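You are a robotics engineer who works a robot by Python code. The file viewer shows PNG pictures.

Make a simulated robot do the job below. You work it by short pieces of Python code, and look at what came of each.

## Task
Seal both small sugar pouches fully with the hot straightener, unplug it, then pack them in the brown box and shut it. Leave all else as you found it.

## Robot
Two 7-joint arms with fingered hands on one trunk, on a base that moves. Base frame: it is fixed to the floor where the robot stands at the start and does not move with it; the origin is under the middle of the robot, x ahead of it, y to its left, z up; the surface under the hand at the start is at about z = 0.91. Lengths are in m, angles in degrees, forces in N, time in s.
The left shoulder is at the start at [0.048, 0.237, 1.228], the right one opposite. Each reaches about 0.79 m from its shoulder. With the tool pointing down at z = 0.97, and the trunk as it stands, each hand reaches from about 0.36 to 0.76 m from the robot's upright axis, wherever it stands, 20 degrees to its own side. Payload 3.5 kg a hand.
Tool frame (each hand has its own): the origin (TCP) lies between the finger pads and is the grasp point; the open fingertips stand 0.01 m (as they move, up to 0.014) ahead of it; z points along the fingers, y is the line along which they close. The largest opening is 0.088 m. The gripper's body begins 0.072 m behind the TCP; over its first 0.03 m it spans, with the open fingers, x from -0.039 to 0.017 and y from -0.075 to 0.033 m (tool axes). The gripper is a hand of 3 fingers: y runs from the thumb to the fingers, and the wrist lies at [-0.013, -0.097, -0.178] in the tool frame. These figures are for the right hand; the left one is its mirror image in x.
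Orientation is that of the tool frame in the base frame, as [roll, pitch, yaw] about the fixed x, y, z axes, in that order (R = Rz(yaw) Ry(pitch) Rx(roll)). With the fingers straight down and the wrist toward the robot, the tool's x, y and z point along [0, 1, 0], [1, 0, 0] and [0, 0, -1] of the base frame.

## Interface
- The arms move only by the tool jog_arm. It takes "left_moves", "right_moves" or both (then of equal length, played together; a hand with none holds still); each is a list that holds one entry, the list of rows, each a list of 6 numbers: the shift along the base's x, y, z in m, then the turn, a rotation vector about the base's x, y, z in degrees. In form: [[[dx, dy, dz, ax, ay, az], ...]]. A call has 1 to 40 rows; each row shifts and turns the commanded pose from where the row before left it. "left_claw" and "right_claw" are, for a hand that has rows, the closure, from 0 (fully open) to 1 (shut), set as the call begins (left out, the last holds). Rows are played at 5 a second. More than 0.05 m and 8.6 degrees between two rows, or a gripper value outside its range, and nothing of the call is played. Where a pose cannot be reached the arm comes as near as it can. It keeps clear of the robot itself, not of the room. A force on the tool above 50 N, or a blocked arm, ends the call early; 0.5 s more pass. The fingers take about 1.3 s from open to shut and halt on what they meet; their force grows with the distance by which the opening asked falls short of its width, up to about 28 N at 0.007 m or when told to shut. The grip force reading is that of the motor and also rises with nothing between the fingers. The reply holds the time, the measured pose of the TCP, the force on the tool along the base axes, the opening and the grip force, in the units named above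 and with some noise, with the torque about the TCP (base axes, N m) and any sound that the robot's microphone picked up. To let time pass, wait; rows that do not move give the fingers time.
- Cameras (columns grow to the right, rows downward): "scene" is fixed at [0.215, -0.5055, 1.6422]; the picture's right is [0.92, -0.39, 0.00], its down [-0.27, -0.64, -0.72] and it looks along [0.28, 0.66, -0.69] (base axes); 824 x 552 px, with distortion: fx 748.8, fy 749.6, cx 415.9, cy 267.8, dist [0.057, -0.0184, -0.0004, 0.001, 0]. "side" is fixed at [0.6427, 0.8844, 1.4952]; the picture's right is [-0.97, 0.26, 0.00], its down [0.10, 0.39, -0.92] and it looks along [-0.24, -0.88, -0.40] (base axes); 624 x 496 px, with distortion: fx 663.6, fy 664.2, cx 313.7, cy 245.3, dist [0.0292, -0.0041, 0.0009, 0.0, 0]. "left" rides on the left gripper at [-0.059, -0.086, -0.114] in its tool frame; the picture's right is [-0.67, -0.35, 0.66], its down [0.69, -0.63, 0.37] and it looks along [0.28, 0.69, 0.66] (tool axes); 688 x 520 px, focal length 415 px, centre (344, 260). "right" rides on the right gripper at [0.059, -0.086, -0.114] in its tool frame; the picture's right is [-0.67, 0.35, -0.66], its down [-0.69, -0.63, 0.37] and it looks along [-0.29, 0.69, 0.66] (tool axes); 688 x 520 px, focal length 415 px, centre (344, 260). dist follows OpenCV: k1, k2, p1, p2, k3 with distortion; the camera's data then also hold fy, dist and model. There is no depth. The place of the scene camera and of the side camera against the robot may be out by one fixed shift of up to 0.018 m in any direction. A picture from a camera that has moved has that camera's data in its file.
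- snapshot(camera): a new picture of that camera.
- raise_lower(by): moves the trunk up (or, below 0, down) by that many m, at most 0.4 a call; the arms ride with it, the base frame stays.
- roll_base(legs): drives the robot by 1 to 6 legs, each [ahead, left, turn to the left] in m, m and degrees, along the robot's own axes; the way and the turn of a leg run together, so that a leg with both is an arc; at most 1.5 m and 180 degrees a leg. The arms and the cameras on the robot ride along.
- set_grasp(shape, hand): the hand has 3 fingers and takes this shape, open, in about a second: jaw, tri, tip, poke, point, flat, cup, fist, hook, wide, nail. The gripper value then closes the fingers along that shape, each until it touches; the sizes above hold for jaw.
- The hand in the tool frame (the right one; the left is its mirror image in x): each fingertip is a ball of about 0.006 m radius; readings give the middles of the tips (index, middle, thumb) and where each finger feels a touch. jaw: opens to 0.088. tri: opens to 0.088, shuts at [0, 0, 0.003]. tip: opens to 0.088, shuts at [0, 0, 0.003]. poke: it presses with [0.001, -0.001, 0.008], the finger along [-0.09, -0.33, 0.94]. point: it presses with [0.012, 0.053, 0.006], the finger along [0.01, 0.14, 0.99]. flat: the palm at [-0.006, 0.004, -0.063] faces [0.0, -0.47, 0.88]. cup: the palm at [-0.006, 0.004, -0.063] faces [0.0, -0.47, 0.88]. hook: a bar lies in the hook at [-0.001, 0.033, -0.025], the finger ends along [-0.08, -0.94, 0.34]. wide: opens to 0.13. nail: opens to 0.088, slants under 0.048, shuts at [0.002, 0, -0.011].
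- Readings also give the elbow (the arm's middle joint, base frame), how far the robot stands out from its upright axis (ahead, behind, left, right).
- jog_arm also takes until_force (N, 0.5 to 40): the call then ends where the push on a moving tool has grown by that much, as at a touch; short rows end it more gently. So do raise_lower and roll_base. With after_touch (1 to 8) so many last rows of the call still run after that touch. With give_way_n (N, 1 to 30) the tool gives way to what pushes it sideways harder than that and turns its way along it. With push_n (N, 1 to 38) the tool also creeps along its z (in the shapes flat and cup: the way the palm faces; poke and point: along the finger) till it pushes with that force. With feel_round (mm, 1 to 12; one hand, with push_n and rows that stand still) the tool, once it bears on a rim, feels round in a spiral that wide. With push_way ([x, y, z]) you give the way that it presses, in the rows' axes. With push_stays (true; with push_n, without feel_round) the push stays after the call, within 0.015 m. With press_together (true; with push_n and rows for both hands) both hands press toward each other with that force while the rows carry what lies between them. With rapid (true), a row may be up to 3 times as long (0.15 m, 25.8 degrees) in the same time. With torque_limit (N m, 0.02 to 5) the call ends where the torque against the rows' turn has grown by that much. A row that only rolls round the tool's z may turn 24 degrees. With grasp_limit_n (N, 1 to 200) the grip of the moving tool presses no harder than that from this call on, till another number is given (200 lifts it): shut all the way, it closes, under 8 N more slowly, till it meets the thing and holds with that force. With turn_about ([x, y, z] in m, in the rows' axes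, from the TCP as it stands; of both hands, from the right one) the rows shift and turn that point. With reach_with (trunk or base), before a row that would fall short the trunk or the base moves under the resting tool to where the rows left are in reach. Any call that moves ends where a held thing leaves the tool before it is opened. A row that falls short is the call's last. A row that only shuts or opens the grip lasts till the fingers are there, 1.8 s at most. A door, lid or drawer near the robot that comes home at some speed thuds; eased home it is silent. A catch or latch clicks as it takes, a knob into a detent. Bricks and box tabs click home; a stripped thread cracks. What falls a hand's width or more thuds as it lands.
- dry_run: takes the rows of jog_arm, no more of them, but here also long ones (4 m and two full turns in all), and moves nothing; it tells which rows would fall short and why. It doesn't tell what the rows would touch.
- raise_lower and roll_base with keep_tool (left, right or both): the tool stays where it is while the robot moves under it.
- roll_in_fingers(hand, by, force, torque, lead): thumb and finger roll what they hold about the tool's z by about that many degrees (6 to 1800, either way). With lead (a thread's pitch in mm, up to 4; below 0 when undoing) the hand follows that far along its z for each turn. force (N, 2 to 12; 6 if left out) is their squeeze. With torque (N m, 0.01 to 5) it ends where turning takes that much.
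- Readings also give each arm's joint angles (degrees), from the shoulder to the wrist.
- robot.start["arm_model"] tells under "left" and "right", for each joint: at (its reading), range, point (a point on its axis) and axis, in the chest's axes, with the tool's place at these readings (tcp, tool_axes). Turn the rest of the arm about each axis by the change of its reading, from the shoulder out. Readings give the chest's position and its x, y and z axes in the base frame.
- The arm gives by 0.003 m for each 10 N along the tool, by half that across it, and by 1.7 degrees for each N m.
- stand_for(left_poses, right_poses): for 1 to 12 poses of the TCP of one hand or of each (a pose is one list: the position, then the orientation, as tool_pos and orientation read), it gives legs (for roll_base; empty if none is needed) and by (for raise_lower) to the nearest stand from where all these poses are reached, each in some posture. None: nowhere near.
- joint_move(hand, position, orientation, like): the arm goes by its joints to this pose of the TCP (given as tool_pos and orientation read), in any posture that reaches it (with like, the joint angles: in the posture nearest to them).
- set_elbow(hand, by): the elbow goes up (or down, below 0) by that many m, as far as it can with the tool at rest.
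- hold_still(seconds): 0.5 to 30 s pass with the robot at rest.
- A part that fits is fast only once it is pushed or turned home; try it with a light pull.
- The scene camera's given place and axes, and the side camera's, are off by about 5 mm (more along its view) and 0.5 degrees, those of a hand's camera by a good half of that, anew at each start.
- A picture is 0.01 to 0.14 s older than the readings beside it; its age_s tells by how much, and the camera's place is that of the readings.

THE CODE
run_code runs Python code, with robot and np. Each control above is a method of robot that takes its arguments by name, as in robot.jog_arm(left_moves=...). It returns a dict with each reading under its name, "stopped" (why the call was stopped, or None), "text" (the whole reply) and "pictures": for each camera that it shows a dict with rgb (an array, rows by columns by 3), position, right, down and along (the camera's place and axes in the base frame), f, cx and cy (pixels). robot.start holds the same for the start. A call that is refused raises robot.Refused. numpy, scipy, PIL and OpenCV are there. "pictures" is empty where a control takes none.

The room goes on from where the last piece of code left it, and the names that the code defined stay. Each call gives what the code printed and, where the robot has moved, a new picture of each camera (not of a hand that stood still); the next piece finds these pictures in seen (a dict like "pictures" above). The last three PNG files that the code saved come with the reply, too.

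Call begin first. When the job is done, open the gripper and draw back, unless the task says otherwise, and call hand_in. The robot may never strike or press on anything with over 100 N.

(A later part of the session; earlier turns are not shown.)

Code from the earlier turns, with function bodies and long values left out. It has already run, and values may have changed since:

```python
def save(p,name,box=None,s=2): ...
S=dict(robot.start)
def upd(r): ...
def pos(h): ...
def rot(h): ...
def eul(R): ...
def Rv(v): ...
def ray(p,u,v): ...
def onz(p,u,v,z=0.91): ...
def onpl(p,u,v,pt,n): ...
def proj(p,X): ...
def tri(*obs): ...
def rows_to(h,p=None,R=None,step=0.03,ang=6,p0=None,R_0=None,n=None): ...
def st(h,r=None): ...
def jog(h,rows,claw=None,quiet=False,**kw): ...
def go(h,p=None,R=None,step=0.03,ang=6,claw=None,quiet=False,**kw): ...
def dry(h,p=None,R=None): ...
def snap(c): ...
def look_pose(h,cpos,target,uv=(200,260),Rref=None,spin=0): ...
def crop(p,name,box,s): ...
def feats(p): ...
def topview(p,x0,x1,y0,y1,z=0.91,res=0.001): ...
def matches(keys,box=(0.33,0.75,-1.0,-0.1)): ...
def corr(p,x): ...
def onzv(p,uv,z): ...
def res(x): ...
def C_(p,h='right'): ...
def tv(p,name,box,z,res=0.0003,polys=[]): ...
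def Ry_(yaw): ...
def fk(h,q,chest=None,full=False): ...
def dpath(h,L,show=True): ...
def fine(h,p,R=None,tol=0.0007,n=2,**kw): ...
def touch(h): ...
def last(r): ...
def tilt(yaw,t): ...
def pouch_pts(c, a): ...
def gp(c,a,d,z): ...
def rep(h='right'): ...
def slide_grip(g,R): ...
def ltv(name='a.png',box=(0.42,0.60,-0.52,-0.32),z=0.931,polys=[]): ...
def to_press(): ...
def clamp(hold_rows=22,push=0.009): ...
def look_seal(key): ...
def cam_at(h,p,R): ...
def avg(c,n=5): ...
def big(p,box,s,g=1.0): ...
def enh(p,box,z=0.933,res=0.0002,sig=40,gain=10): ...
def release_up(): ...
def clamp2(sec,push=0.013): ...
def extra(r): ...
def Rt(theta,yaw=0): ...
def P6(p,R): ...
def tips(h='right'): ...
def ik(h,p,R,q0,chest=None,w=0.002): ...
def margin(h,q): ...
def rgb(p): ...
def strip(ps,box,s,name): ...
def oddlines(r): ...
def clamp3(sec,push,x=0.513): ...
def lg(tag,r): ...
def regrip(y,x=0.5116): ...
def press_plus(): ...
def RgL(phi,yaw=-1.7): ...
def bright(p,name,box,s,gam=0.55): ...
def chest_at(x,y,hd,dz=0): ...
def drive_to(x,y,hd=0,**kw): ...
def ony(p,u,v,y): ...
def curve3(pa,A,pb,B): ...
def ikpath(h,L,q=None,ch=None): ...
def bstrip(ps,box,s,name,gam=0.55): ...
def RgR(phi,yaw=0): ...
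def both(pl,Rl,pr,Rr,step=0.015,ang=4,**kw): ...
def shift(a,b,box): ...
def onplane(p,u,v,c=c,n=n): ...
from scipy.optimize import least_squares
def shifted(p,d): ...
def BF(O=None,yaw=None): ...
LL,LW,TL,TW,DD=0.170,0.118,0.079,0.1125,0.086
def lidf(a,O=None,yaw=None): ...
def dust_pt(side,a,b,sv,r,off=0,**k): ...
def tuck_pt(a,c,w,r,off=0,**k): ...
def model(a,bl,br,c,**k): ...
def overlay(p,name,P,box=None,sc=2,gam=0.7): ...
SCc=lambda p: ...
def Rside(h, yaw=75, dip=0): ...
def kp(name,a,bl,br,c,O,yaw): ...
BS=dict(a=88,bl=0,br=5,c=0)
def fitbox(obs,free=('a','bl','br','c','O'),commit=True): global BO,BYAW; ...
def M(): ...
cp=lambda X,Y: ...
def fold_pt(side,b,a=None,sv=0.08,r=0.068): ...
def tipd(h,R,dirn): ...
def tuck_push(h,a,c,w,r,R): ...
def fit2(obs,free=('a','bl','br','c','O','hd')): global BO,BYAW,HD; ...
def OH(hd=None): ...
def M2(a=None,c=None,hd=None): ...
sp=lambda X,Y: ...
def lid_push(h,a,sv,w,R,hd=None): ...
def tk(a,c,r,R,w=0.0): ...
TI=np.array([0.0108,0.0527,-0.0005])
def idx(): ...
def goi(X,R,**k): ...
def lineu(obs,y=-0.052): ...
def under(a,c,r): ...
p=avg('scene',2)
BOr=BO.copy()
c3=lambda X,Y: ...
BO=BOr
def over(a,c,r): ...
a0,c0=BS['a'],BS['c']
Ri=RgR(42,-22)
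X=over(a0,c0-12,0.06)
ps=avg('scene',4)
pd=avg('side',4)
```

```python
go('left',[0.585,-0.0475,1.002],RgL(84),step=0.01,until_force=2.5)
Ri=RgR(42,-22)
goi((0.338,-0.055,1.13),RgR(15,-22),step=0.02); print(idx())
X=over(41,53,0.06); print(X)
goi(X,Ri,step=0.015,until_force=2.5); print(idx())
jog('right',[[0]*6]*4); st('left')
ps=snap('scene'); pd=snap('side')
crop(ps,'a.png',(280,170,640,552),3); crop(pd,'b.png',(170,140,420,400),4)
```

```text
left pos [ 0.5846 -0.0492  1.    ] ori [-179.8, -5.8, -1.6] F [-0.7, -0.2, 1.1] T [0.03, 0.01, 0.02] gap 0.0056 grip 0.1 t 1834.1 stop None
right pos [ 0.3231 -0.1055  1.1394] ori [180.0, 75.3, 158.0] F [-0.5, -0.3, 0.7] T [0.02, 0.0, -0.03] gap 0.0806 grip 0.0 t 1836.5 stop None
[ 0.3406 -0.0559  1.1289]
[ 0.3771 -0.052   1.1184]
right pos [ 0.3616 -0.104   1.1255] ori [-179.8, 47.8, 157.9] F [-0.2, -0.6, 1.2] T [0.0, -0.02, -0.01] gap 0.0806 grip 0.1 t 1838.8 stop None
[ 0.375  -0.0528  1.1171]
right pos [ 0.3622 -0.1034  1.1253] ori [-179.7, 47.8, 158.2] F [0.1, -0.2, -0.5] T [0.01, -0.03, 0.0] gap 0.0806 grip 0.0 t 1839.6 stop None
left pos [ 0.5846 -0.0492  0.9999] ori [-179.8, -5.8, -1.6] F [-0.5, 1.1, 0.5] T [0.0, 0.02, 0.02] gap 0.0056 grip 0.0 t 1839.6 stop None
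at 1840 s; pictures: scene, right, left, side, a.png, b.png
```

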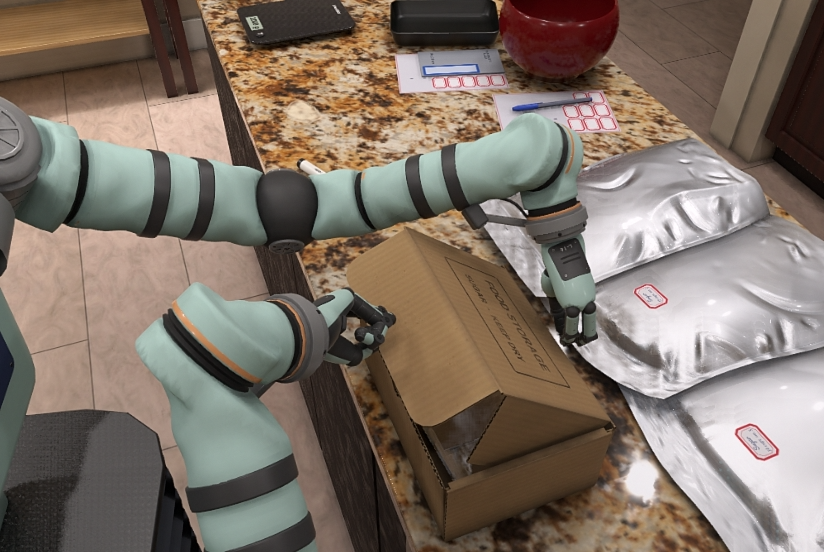

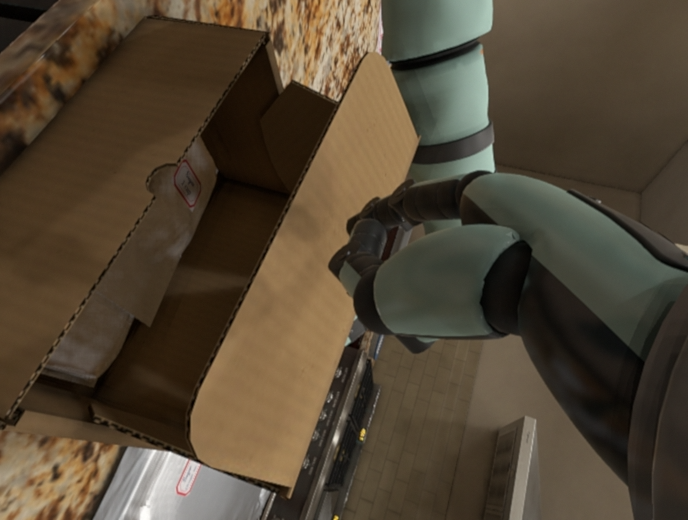

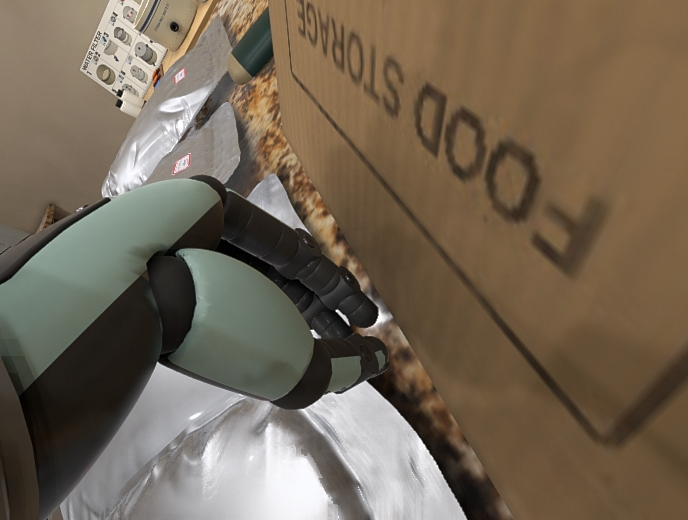

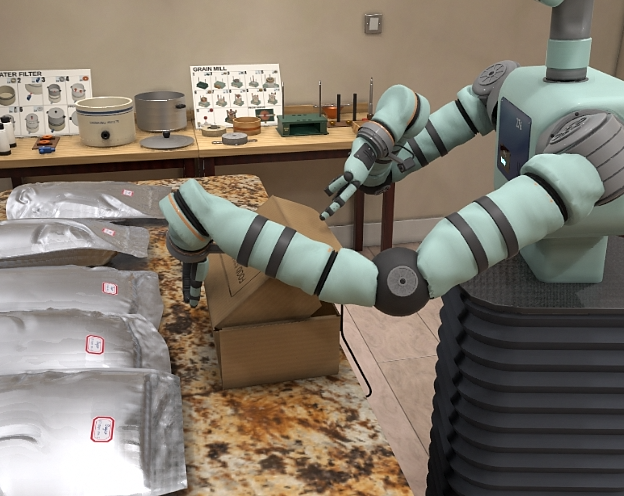

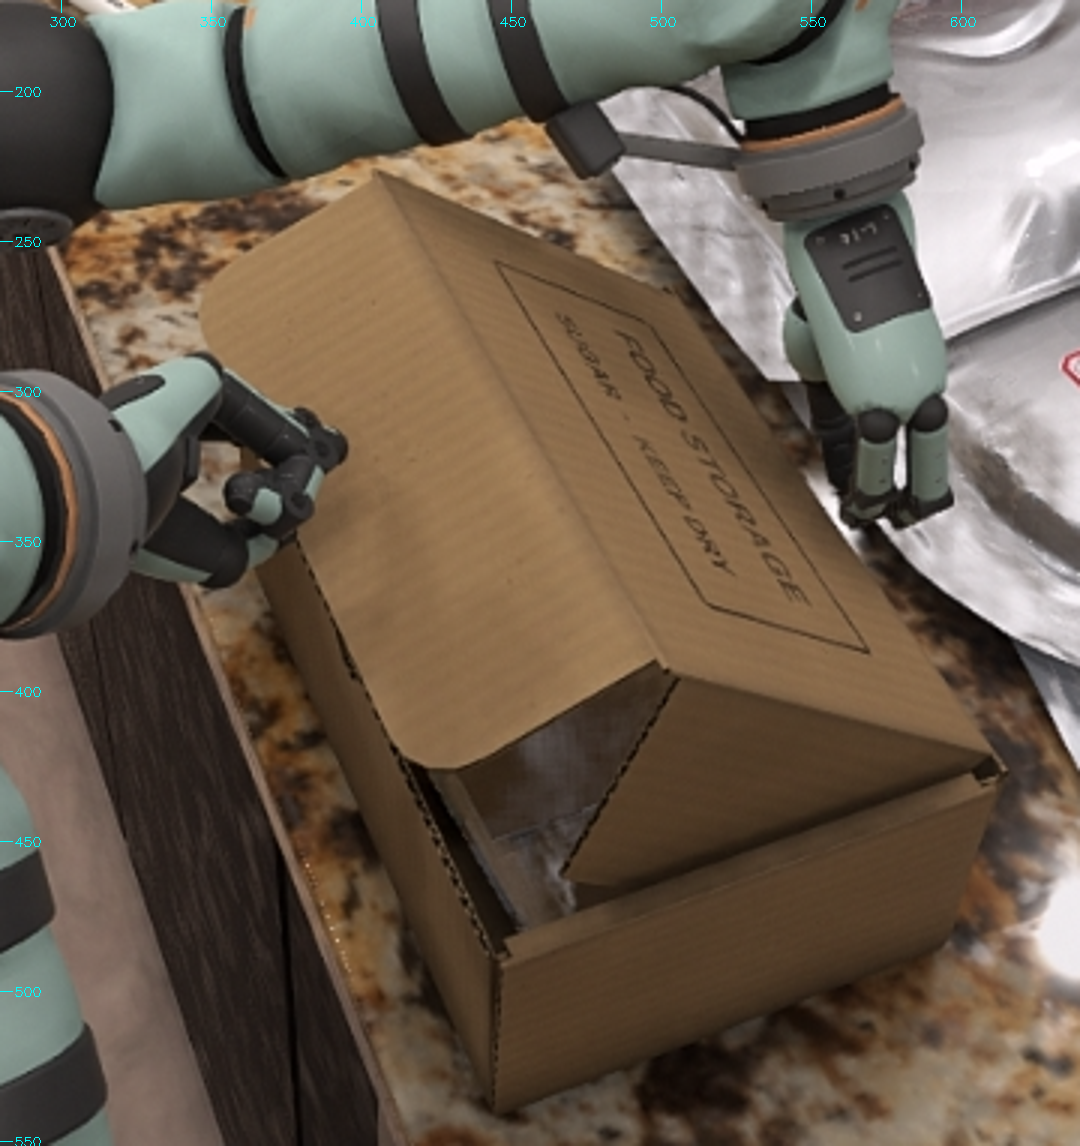

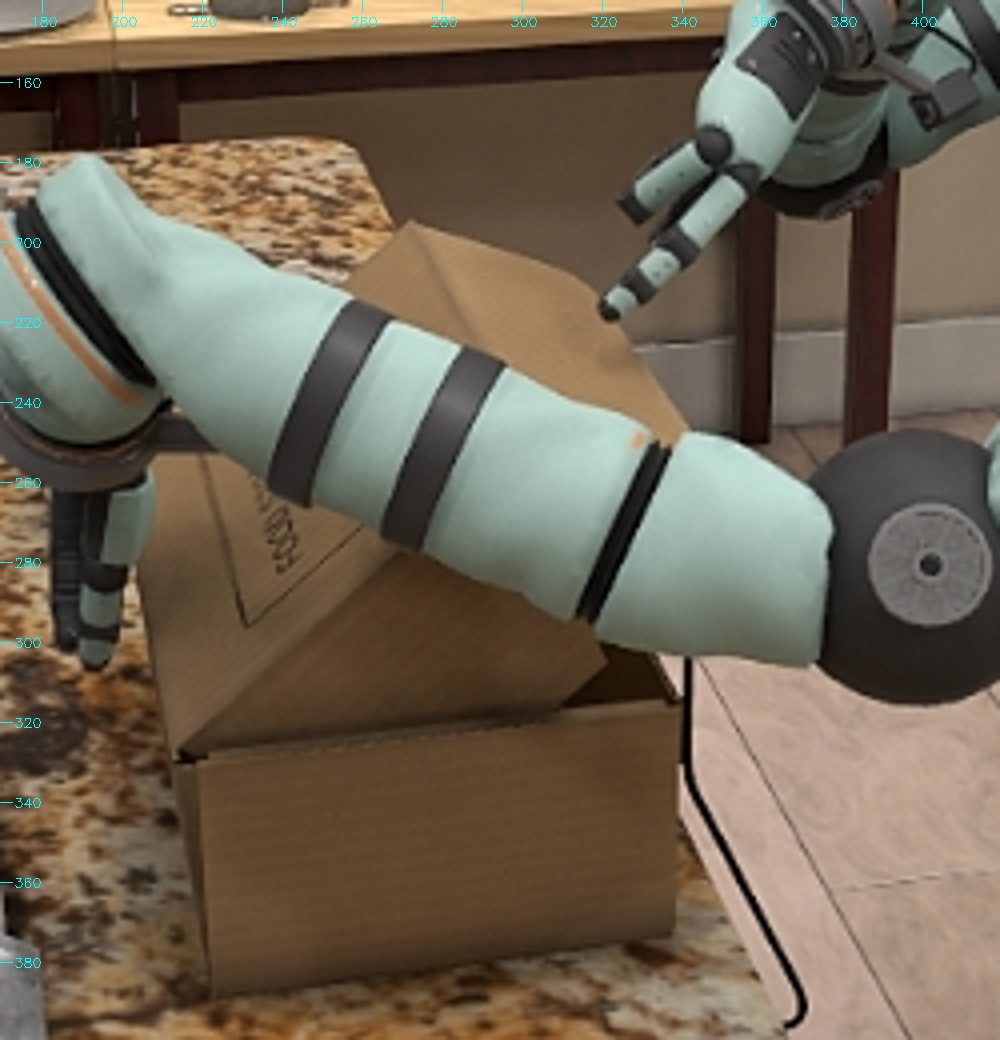

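```python
def Fm(h,n=4):
    r=jog(h,[[0]*6]*n,quiet=True); return r[h+'_wrist_force']
for a,c,ph in [(41,63,40),(41,70,38),(40,77,35),(39,84,32)]:
    r=goi(over(a,c,0.06),RgR(ph,-22),step=0.005,quiet=True,until_force=5)
    print(a,c,idx().round(4),over(a,c,0.06).round(4),Fm('right'),S['left_wrist_force'],r['stopped'],S.get('right_finger_touch'))
ps=snap('scene'); pd=snap('side'); pr=snap('right')
overlay(SCc(ps) if callable(SCc) else ps,'a.png',M2(a=39,c=84),(300,200,640,552),3); overlay(pd,'b.png',M2(a=39,c=84),(170,160,400,400),4)
```

```text
41 63 [ 0.3816 -0.0548  1.1089] [ 0.3789 -0.052   1.108 ] [0.3, -0.9, -0.7] [0.3, 0.7, 0.9] None None
41 70 [ 0.3806 -0.0506  1.1003] [ 0.3812 -0.052   1.101 ] [-0.4, -0.1, 0.3] [0.4, -0.5, -0.1] None None
40 77 [ 0.3826 -0.0539  1.0905] [ 0.3829 -0.052   1.0912] [-0.3, -0.3, -0.4] [-0.1, 1.1, -0.5] None None
39 84 [ 0.3845 -0.0505  1.081 ] [ 0.3858 -0.052   1.0819] [-0.6, -0.7, 0.8] [1.0, -0.1, 0.3] None None
at 1847 s; pictures: scene, right, side, a.png, b.png
```

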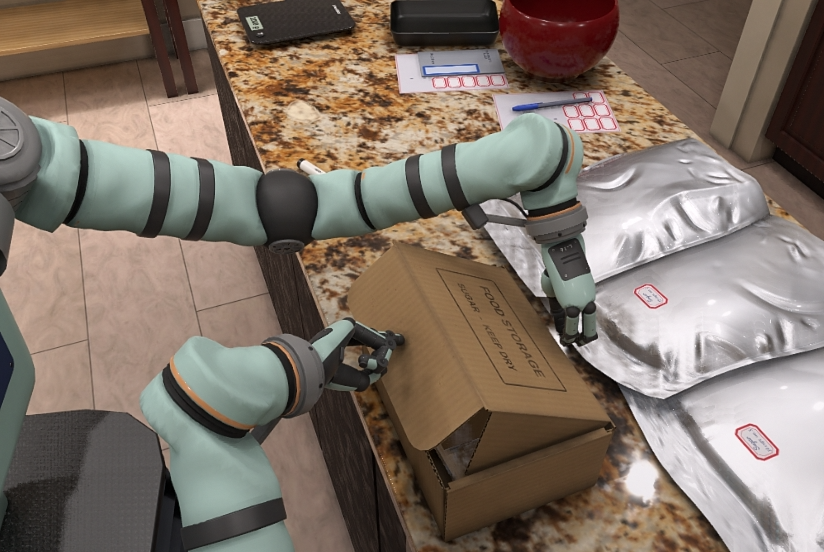

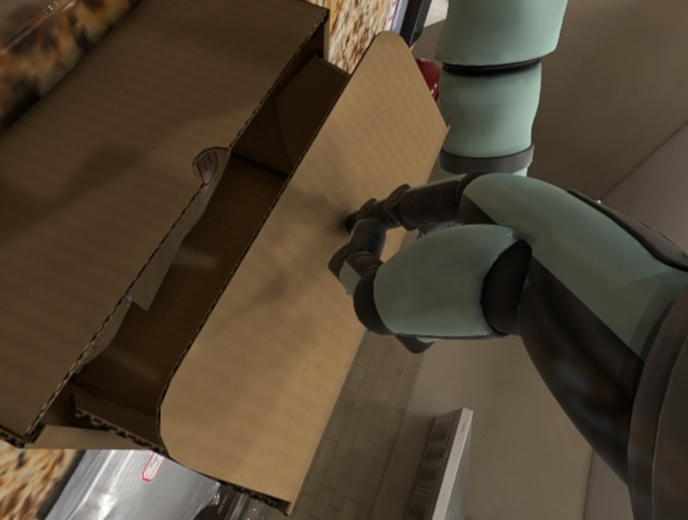

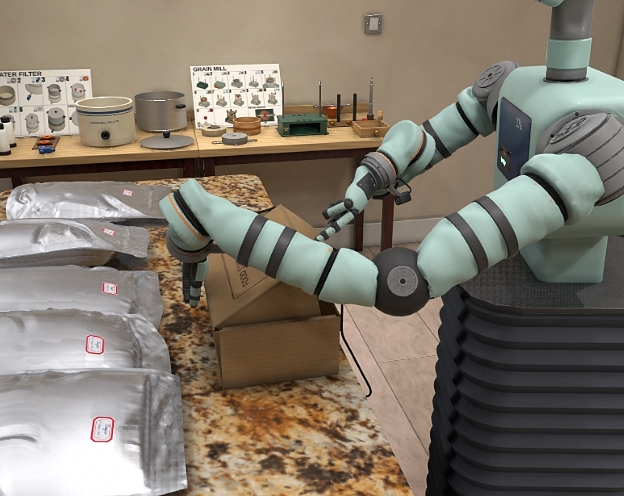

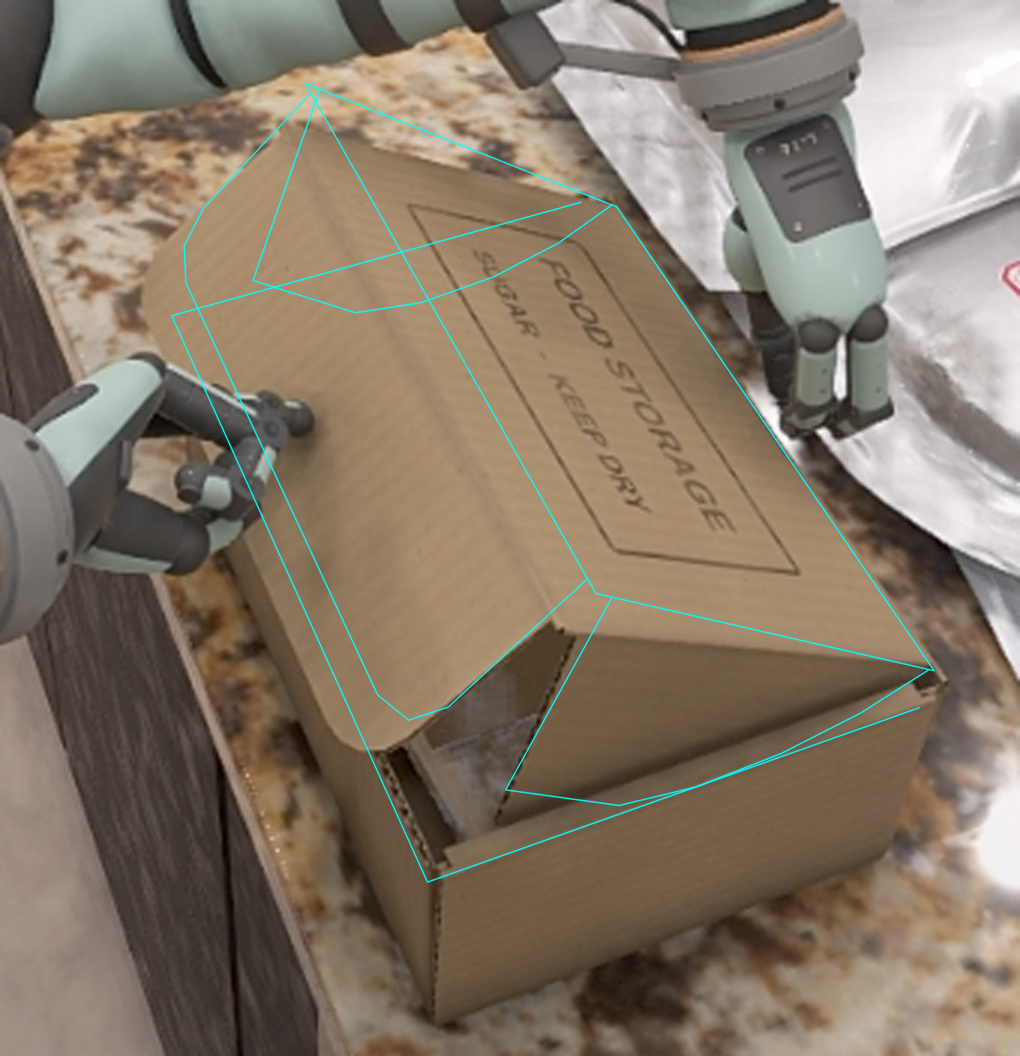

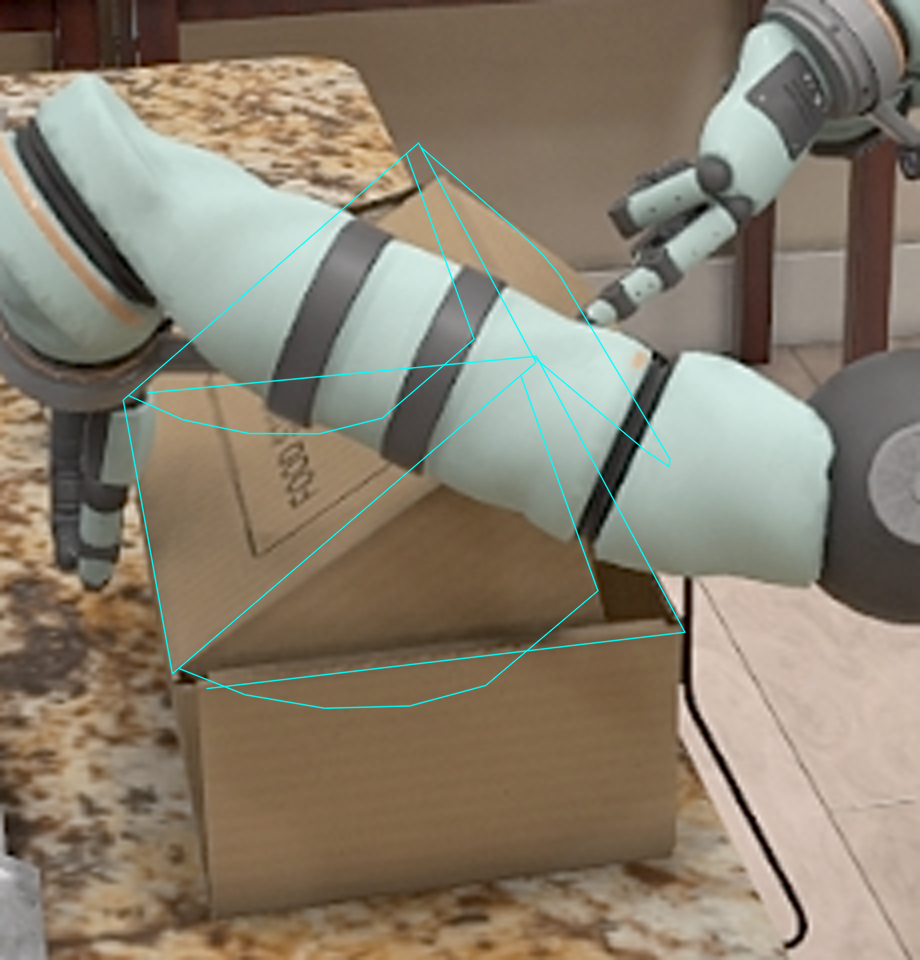

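```python
r=jog('right',[[0]*6]*8,quiet=True); print(r['text'][:2500])
ps=avg('scene',4); pr=avg('right',4)
crop(ps,'a.png',(330,220,520,480),5); crop(pr,'b.png',(0,0,480,520),2)
```

```text
clock: 1848.8
left_tool_pos: [0.5846, -0.0493, 0.9998]
left_orientation: [-179.8, -5.8, -1.6]
left_wrist_force: [-0.1, 0.2, -1.0]
left_mean force: [0.21, -0.1, 0.07]
left_torque: [0.01, 0.0, -0.01]
left_finger_gap: 0.0056
left_grip_force: 0.1
left_shape: jaw
left_fingertips: [[-0.0058, 0.0082, 0.0035], [0.0089, 0.0077, 0.0038], [0.0001, -0.0097, 0.0019]]
left_joint angles: [55.6, 24.3, -7.4, 61.6, 94.2, -107.6, -26.7]
left_elbow: [0.3251, 0.1603, 1.1048]
right_tool_pos: [0.3704, -0.1008, 1.0904]
right_orientation: [179.8, 57.8, 158.1]
right_wrist_force: [-0.2, 0.9, 0.0]
right_mean force: [-0.34, -0.03, 0.02]
right_torque: [0.02, -0.01, 0.01]
right_finger_gap: 0.0807
right_grip_force: 0.0
right_shape: point
right_fingertips: [[0.0114, 0.0528, -0.0016], [-0.0076, -0.0067, -0.0486], [0.0145, 0.0248, -0.0225]]
right_joint angles: [52.8, 16.5, -55.5, 126.5, 37.6, -101.6, 14.5]
right_elbow: [0.1532, -0.387, 1.0634]
right joints allow a turn about the tool's z of: [80.0, -170.0]
trunk travel left (down, up): [-0.314, 0.14]
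robot x, y, heading: [-0.0433, -0.0618, -15.9]
stands out: [0.632, 0.259, 0.38, 0.334]
chest position: [-0.0541, -0.0567, 1.2392]
chest axes: [[0.9605, -0.2726, -0.0564], [0.273, 0.962, -0.0007], [0.0544, -0.0148, 0.9984]]
at 1849 s; pictures: scene, right, side, a.png, b.png
```

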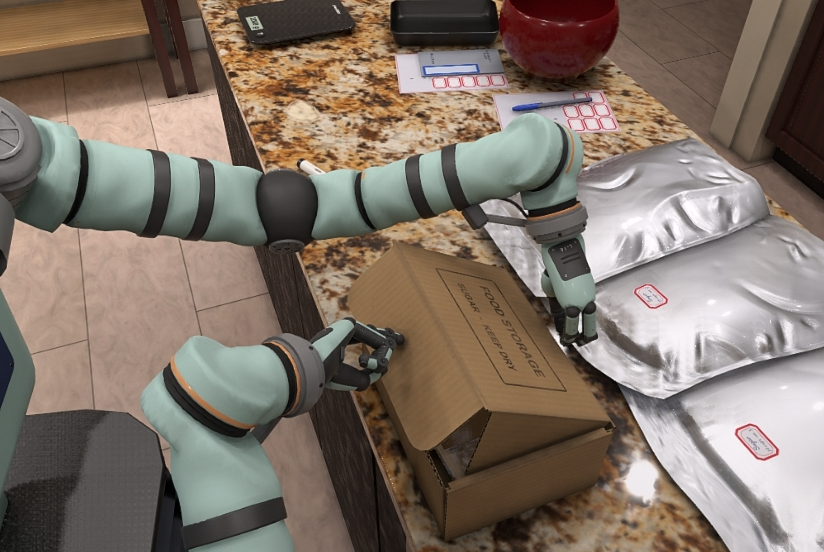

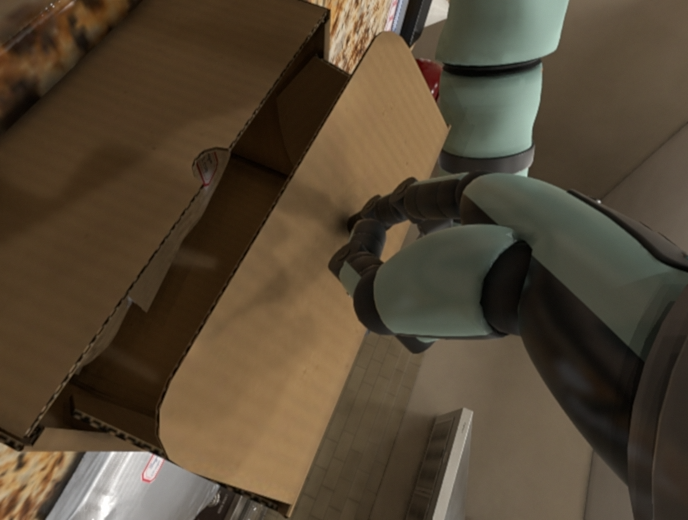

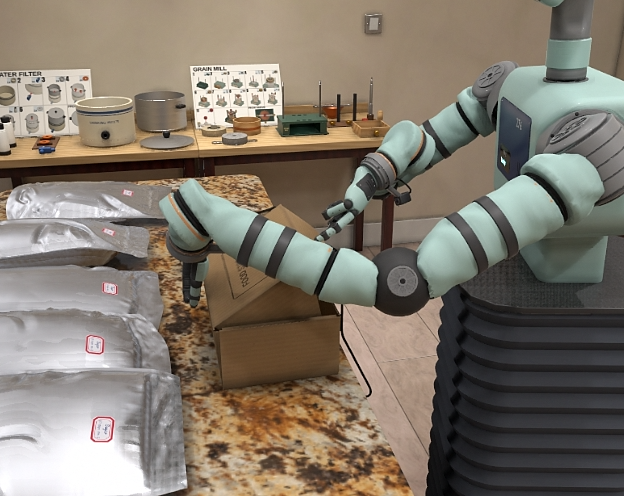

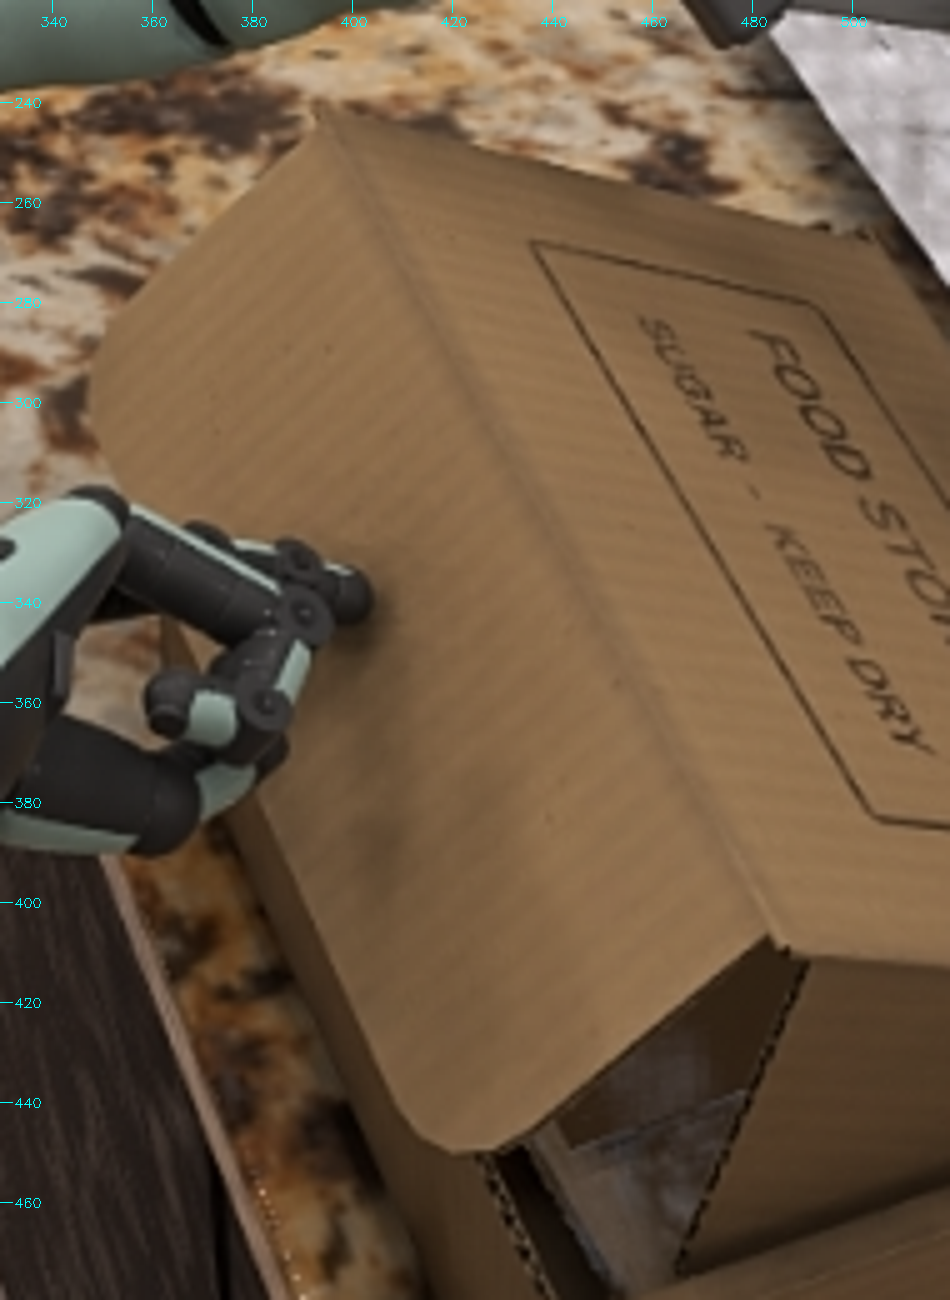

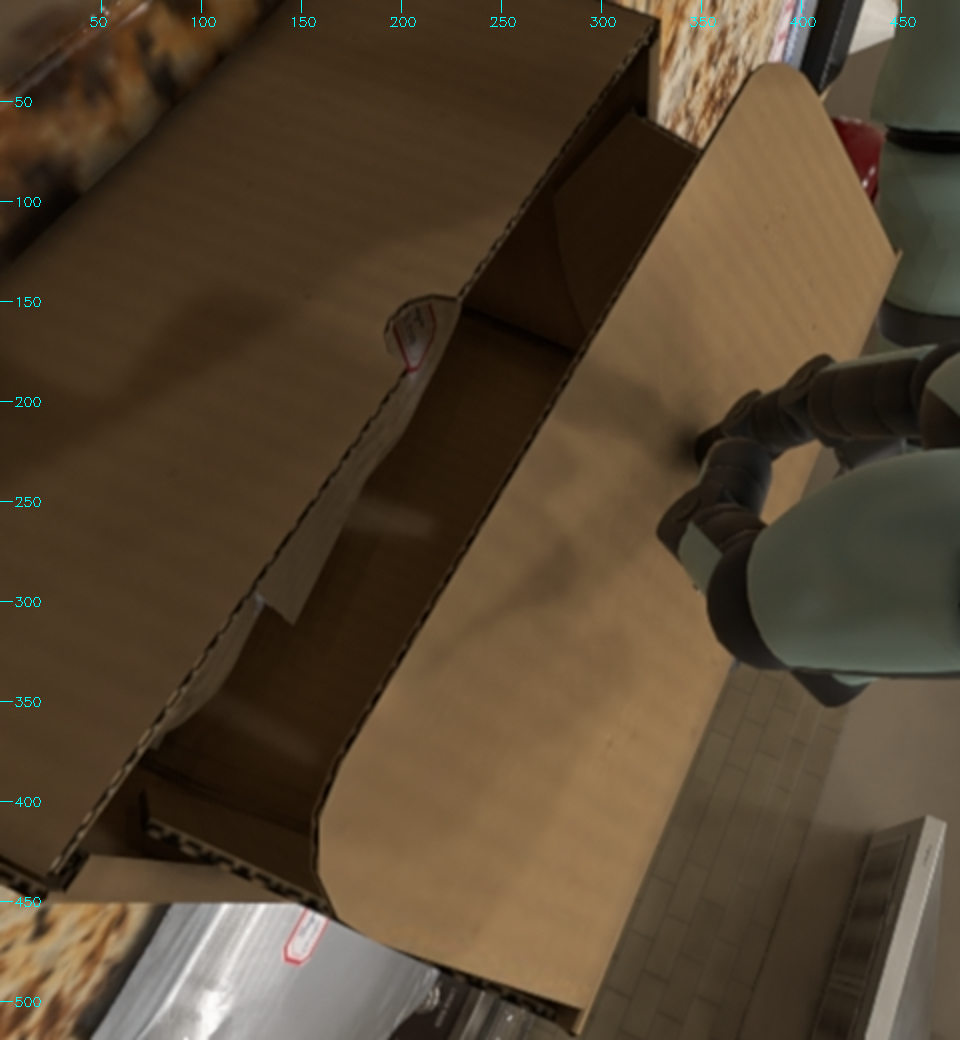

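```python
def Fm(h,n=6):
    r=jog(h,[[0]*6]*n,quiet=True); return r[h+'_mean force']
def fitac(p,obs,x0=(33,70)):
    # obs: list of (kind, uv): crease corners 'CL','CR' ; 'E' point on the tip edge; 'SR' point on near side edge
    def seg(q,A,B):
        d=(B-A)/np.linalg.norm(B-A); return np.cross(np.r_[d,0],np.r_[q-A,0])[2]
    def f(x):
        out=[]
        for pp,k,uv in obs:
            uv=np.array(uv,float); T=lambda w,r: proj(pp,tuck_pt(x[0],x[1],w,r,O=OH()))[0]
            if k=='CL': out+=list(T(TW,0)-uv)
            if k=='CR': out+=list(T(-TW,0)-uv)
            if k=='E': out.append(seg(uv,T(0.1,TL),T(-0.1,TL)))
            if k=='SR': out.append(seg(uv,T(-TW,0),T(-TW,0.05)))
        return np.array(out)
    s=least_squares(f,x0); print('a,c',s.x.round(1),'res',s.fun.round(1)); return s.x
q=SCc(ps); qr=C_(pr)
fitac(None,[(q,'CL',(393.5,242.5)),(q,'CR',(484,406.5)),(q,'E',(392,405)),(q,'E',(349,306)),(q,'SR',(442,440))])
x=fitac(None,[(qr,'CL',(449,126)),(qr,'CR',(291,504)),(qr,'E',(350,74)),(qr,'E',(180,361))])
X=idx(); p0=tuck_pt(x[0],x[1],0,0,O=OH()); e=tuck_pt(x[0],x[1],0,1,O=OH())-p0; o=tuck_pt(x[0],x[1],0,0,off=1,O=OH())-p0
print('r',(X-p0)@e,'off',(X-p0)@o)
overlay(qr,'b.png',M2(a=x[0],c=x[1]),(0,0,480,520),2)
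```

```text
a,c [33.  71.8] res [ 0.6  0.6 -0.8 -0.4  0.5 -0.1 -0.4]
a,c [31.4 72.4] res [-3.2  6.1 -1.4 -0.5  2.  -1.4]
r 0.04079915325489662 off 0.01028803716160642
at 1849 s; pictures: b.png
```

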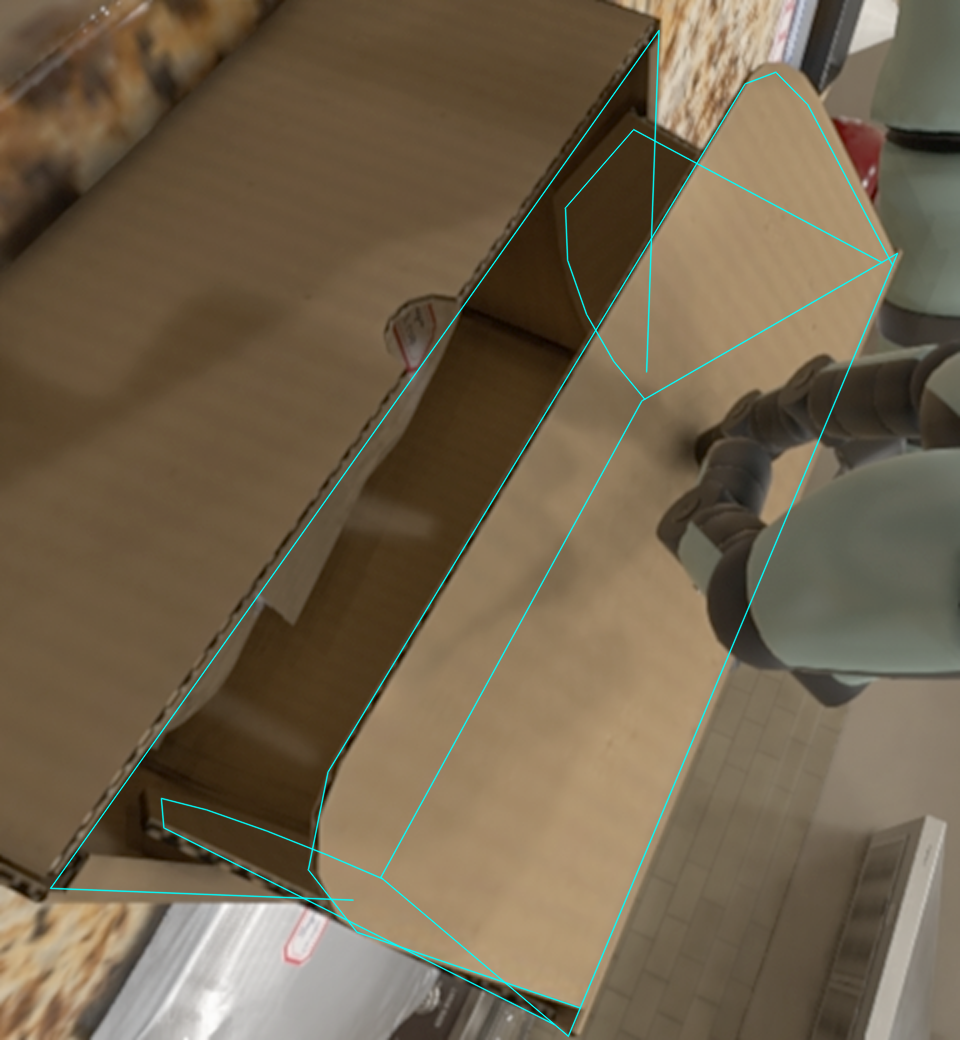

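```python
print(over(33,72,0.043),idx())
for a,c,ph in [(33.5,78,29),(34,85,26),(34,91,24)]:
    r=goi(over(a,c,0.043),RgR(ph,-22),step=0.004,quiet=True,until_force=5)
    print(a,c,idx().round(4),over(a,c,0.043).round(4),Fm('right',4),r['stopped'])
ps=avg('scene',3); pd=snap('side'); pr=snap('right')
overlay(SCc(ps),'a.png',M2(a=34,c=91),(330,220,560,500),4); crop(ps,'b.png',(330,220,520,480),5)
```

```text
[ 0.3849 -0.052   1.0834] [ 0.3831 -0.049   1.0817]
33.5 78 [ 0.389  -0.0532  1.0798] [ 0.3879 -0.052   1.081 ] [-0.77, 0.29, 0.48] None
34 85 [ 0.3913 -0.0527  1.0797] [ 0.3918 -0.052   1.0784] [-0.79, 0.18, 0.49] None
34 91 [ 0.3941 -0.053   1.0736] [ 0.3949 -0.052   1.0751] [-1.95, -0.59, 1.06] None
at 1856 s; pictures: scene, right, side, a.png, b.png
```

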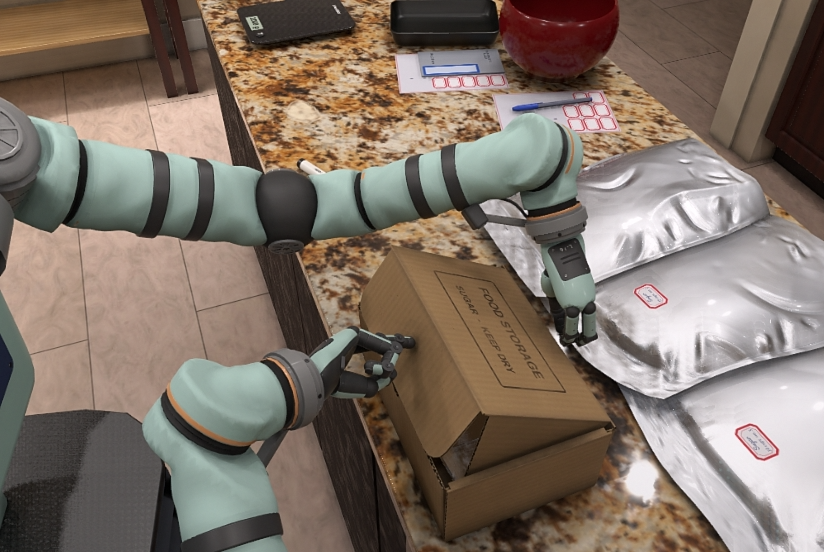

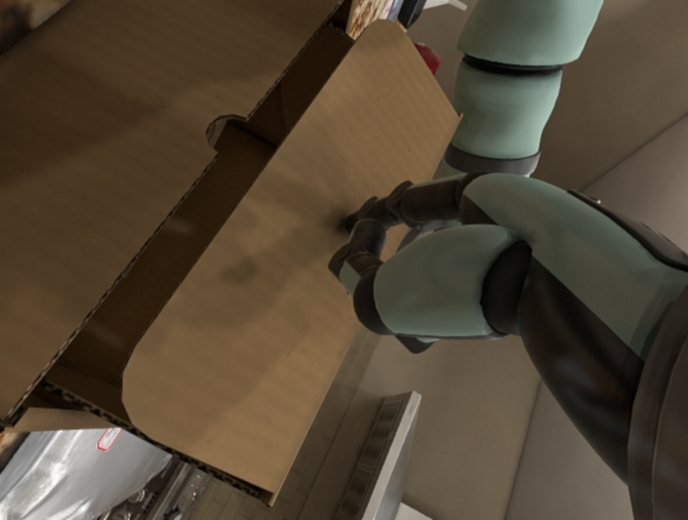

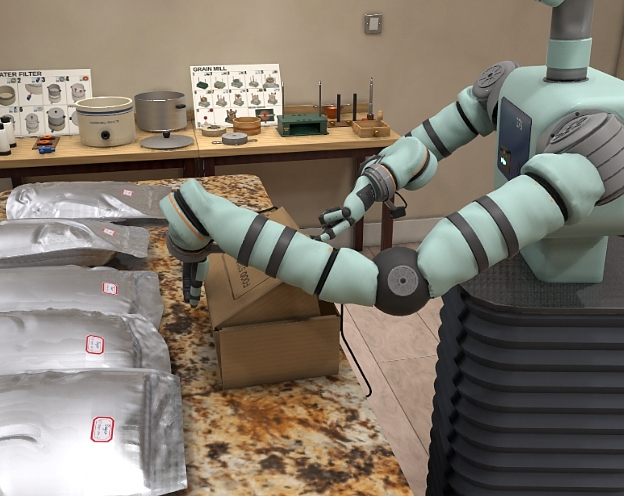

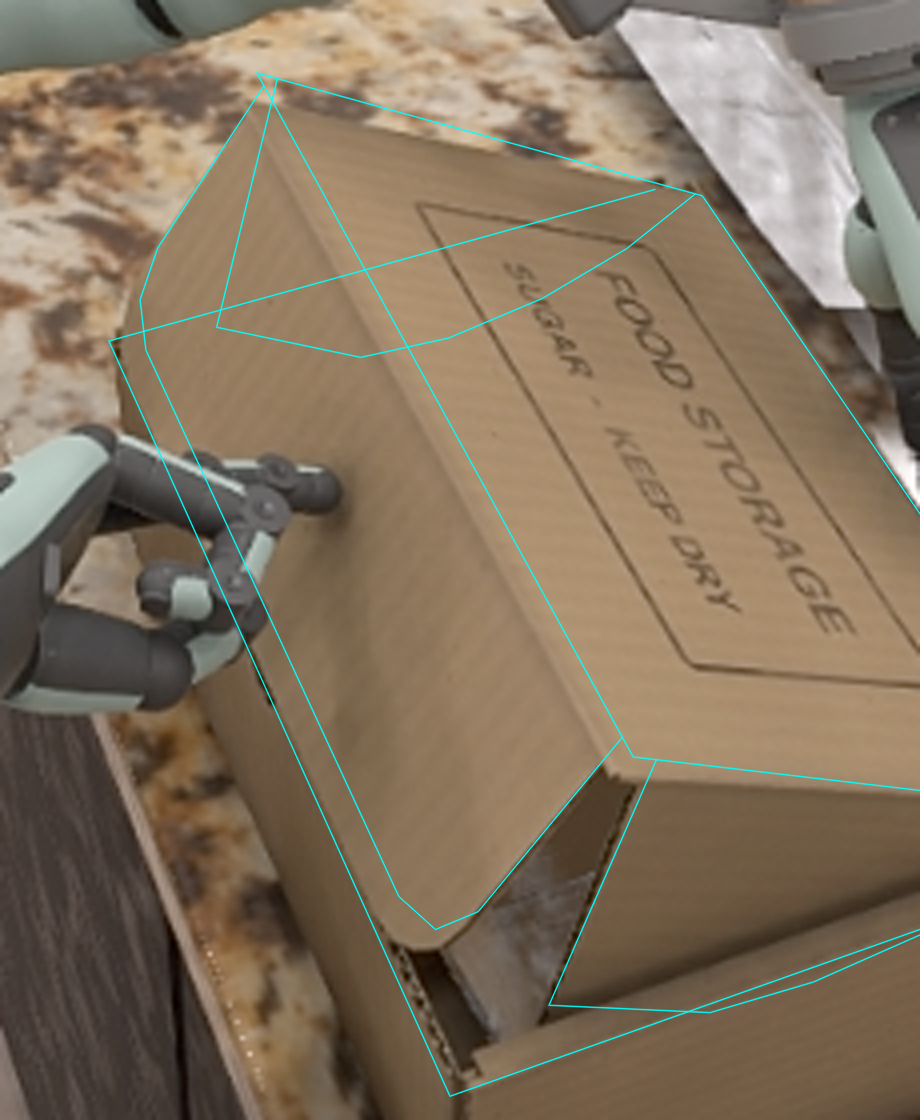

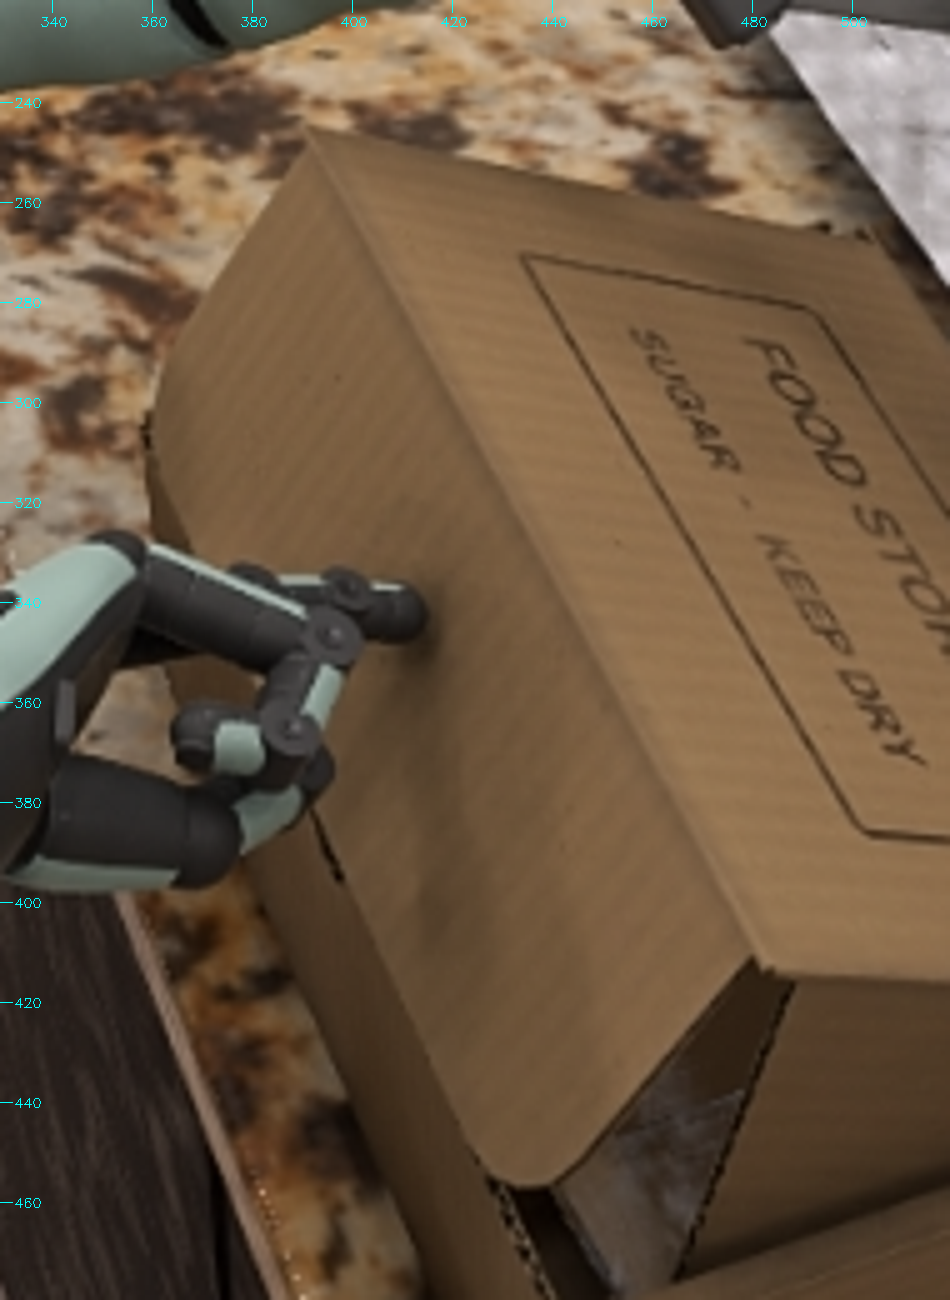

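```python
q=SCc(ps)
x=fitac(None,[(q,'CL',(391.3,245.3)),(q,'CR',(480.3,411)),(q,'E',(408,417)),(q,'E',(361,316)),(q,'SR',(450,446))])
def rr(x):
    X=pos('right')+rot('right')@TI; p0=tuck_pt(x[0],x[1],0,0,O=OH()); e=tuck_pt(x[0],x[1],0,1,O=OH())-p0; o=tuck_pt(x[0],x[1],0,0,off=1,O=OH())-p0
    print('r',round((X-p0)@e,4),'off',round((X-p0)@o,4),'tip',tuck_pt(x[0],x[1],0,TL,O=OH()).round(4)); return X-over(x[0],x[1],(X-p0)@e),(X-p0)@e
dX,r0=rr(x); print(dX,r0); st('left')
for a,c,ph in [(30,91,21),(28.5,96,18)]:
    r=goi(over(a,c,r0)+dX,RgR(ph,-22),step=0.004,quiet=True,until_force=5)
    print(a,c,idx().round(4),Fm('right',4),S['left_mean force'],r['stopped'])
ps=avg('scene',3); pd=snap('side'); pr=snap('right')
overlay(SCc(ps),'a.png',M2(a=28.5,c=96),(330,220,640,552),3); crop(ps,'b.png',(330,230,520,500),5)
```

```text
a,c [31.2 86.1] res [ 0.4  1.5 -0.4 -0.9 -0.3  0.9 -1. ]
r 0.0351 off 0.0058 tip [ 0.3748 -0.0498  1.0355]
[ 0.0013 -0.0008 -0.001 ] 0.035132821634923136
left pos [ 0.5842 -0.0495  1.0001] ori [-179.8, -5.8, -1.6] F [-0.4, -0.9, 0.7] T [-0.03, 0.01, 0.01] gap 0.0056 grip 0.0 t 1855.6 stop None
30 91 [ 0.3963 -0.0498  1.0691] [-2.64, 0.27, 1.06] [0.28, 0.21, -0.04] None
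28.5 96 [ 0.3969 -0.0551  1.0616] [-2.44, 0.54, 1.05] [-0.2, 0.15, 0.05] None
at 1860 s; pictures: scene, right, side, a.png, b.png
```

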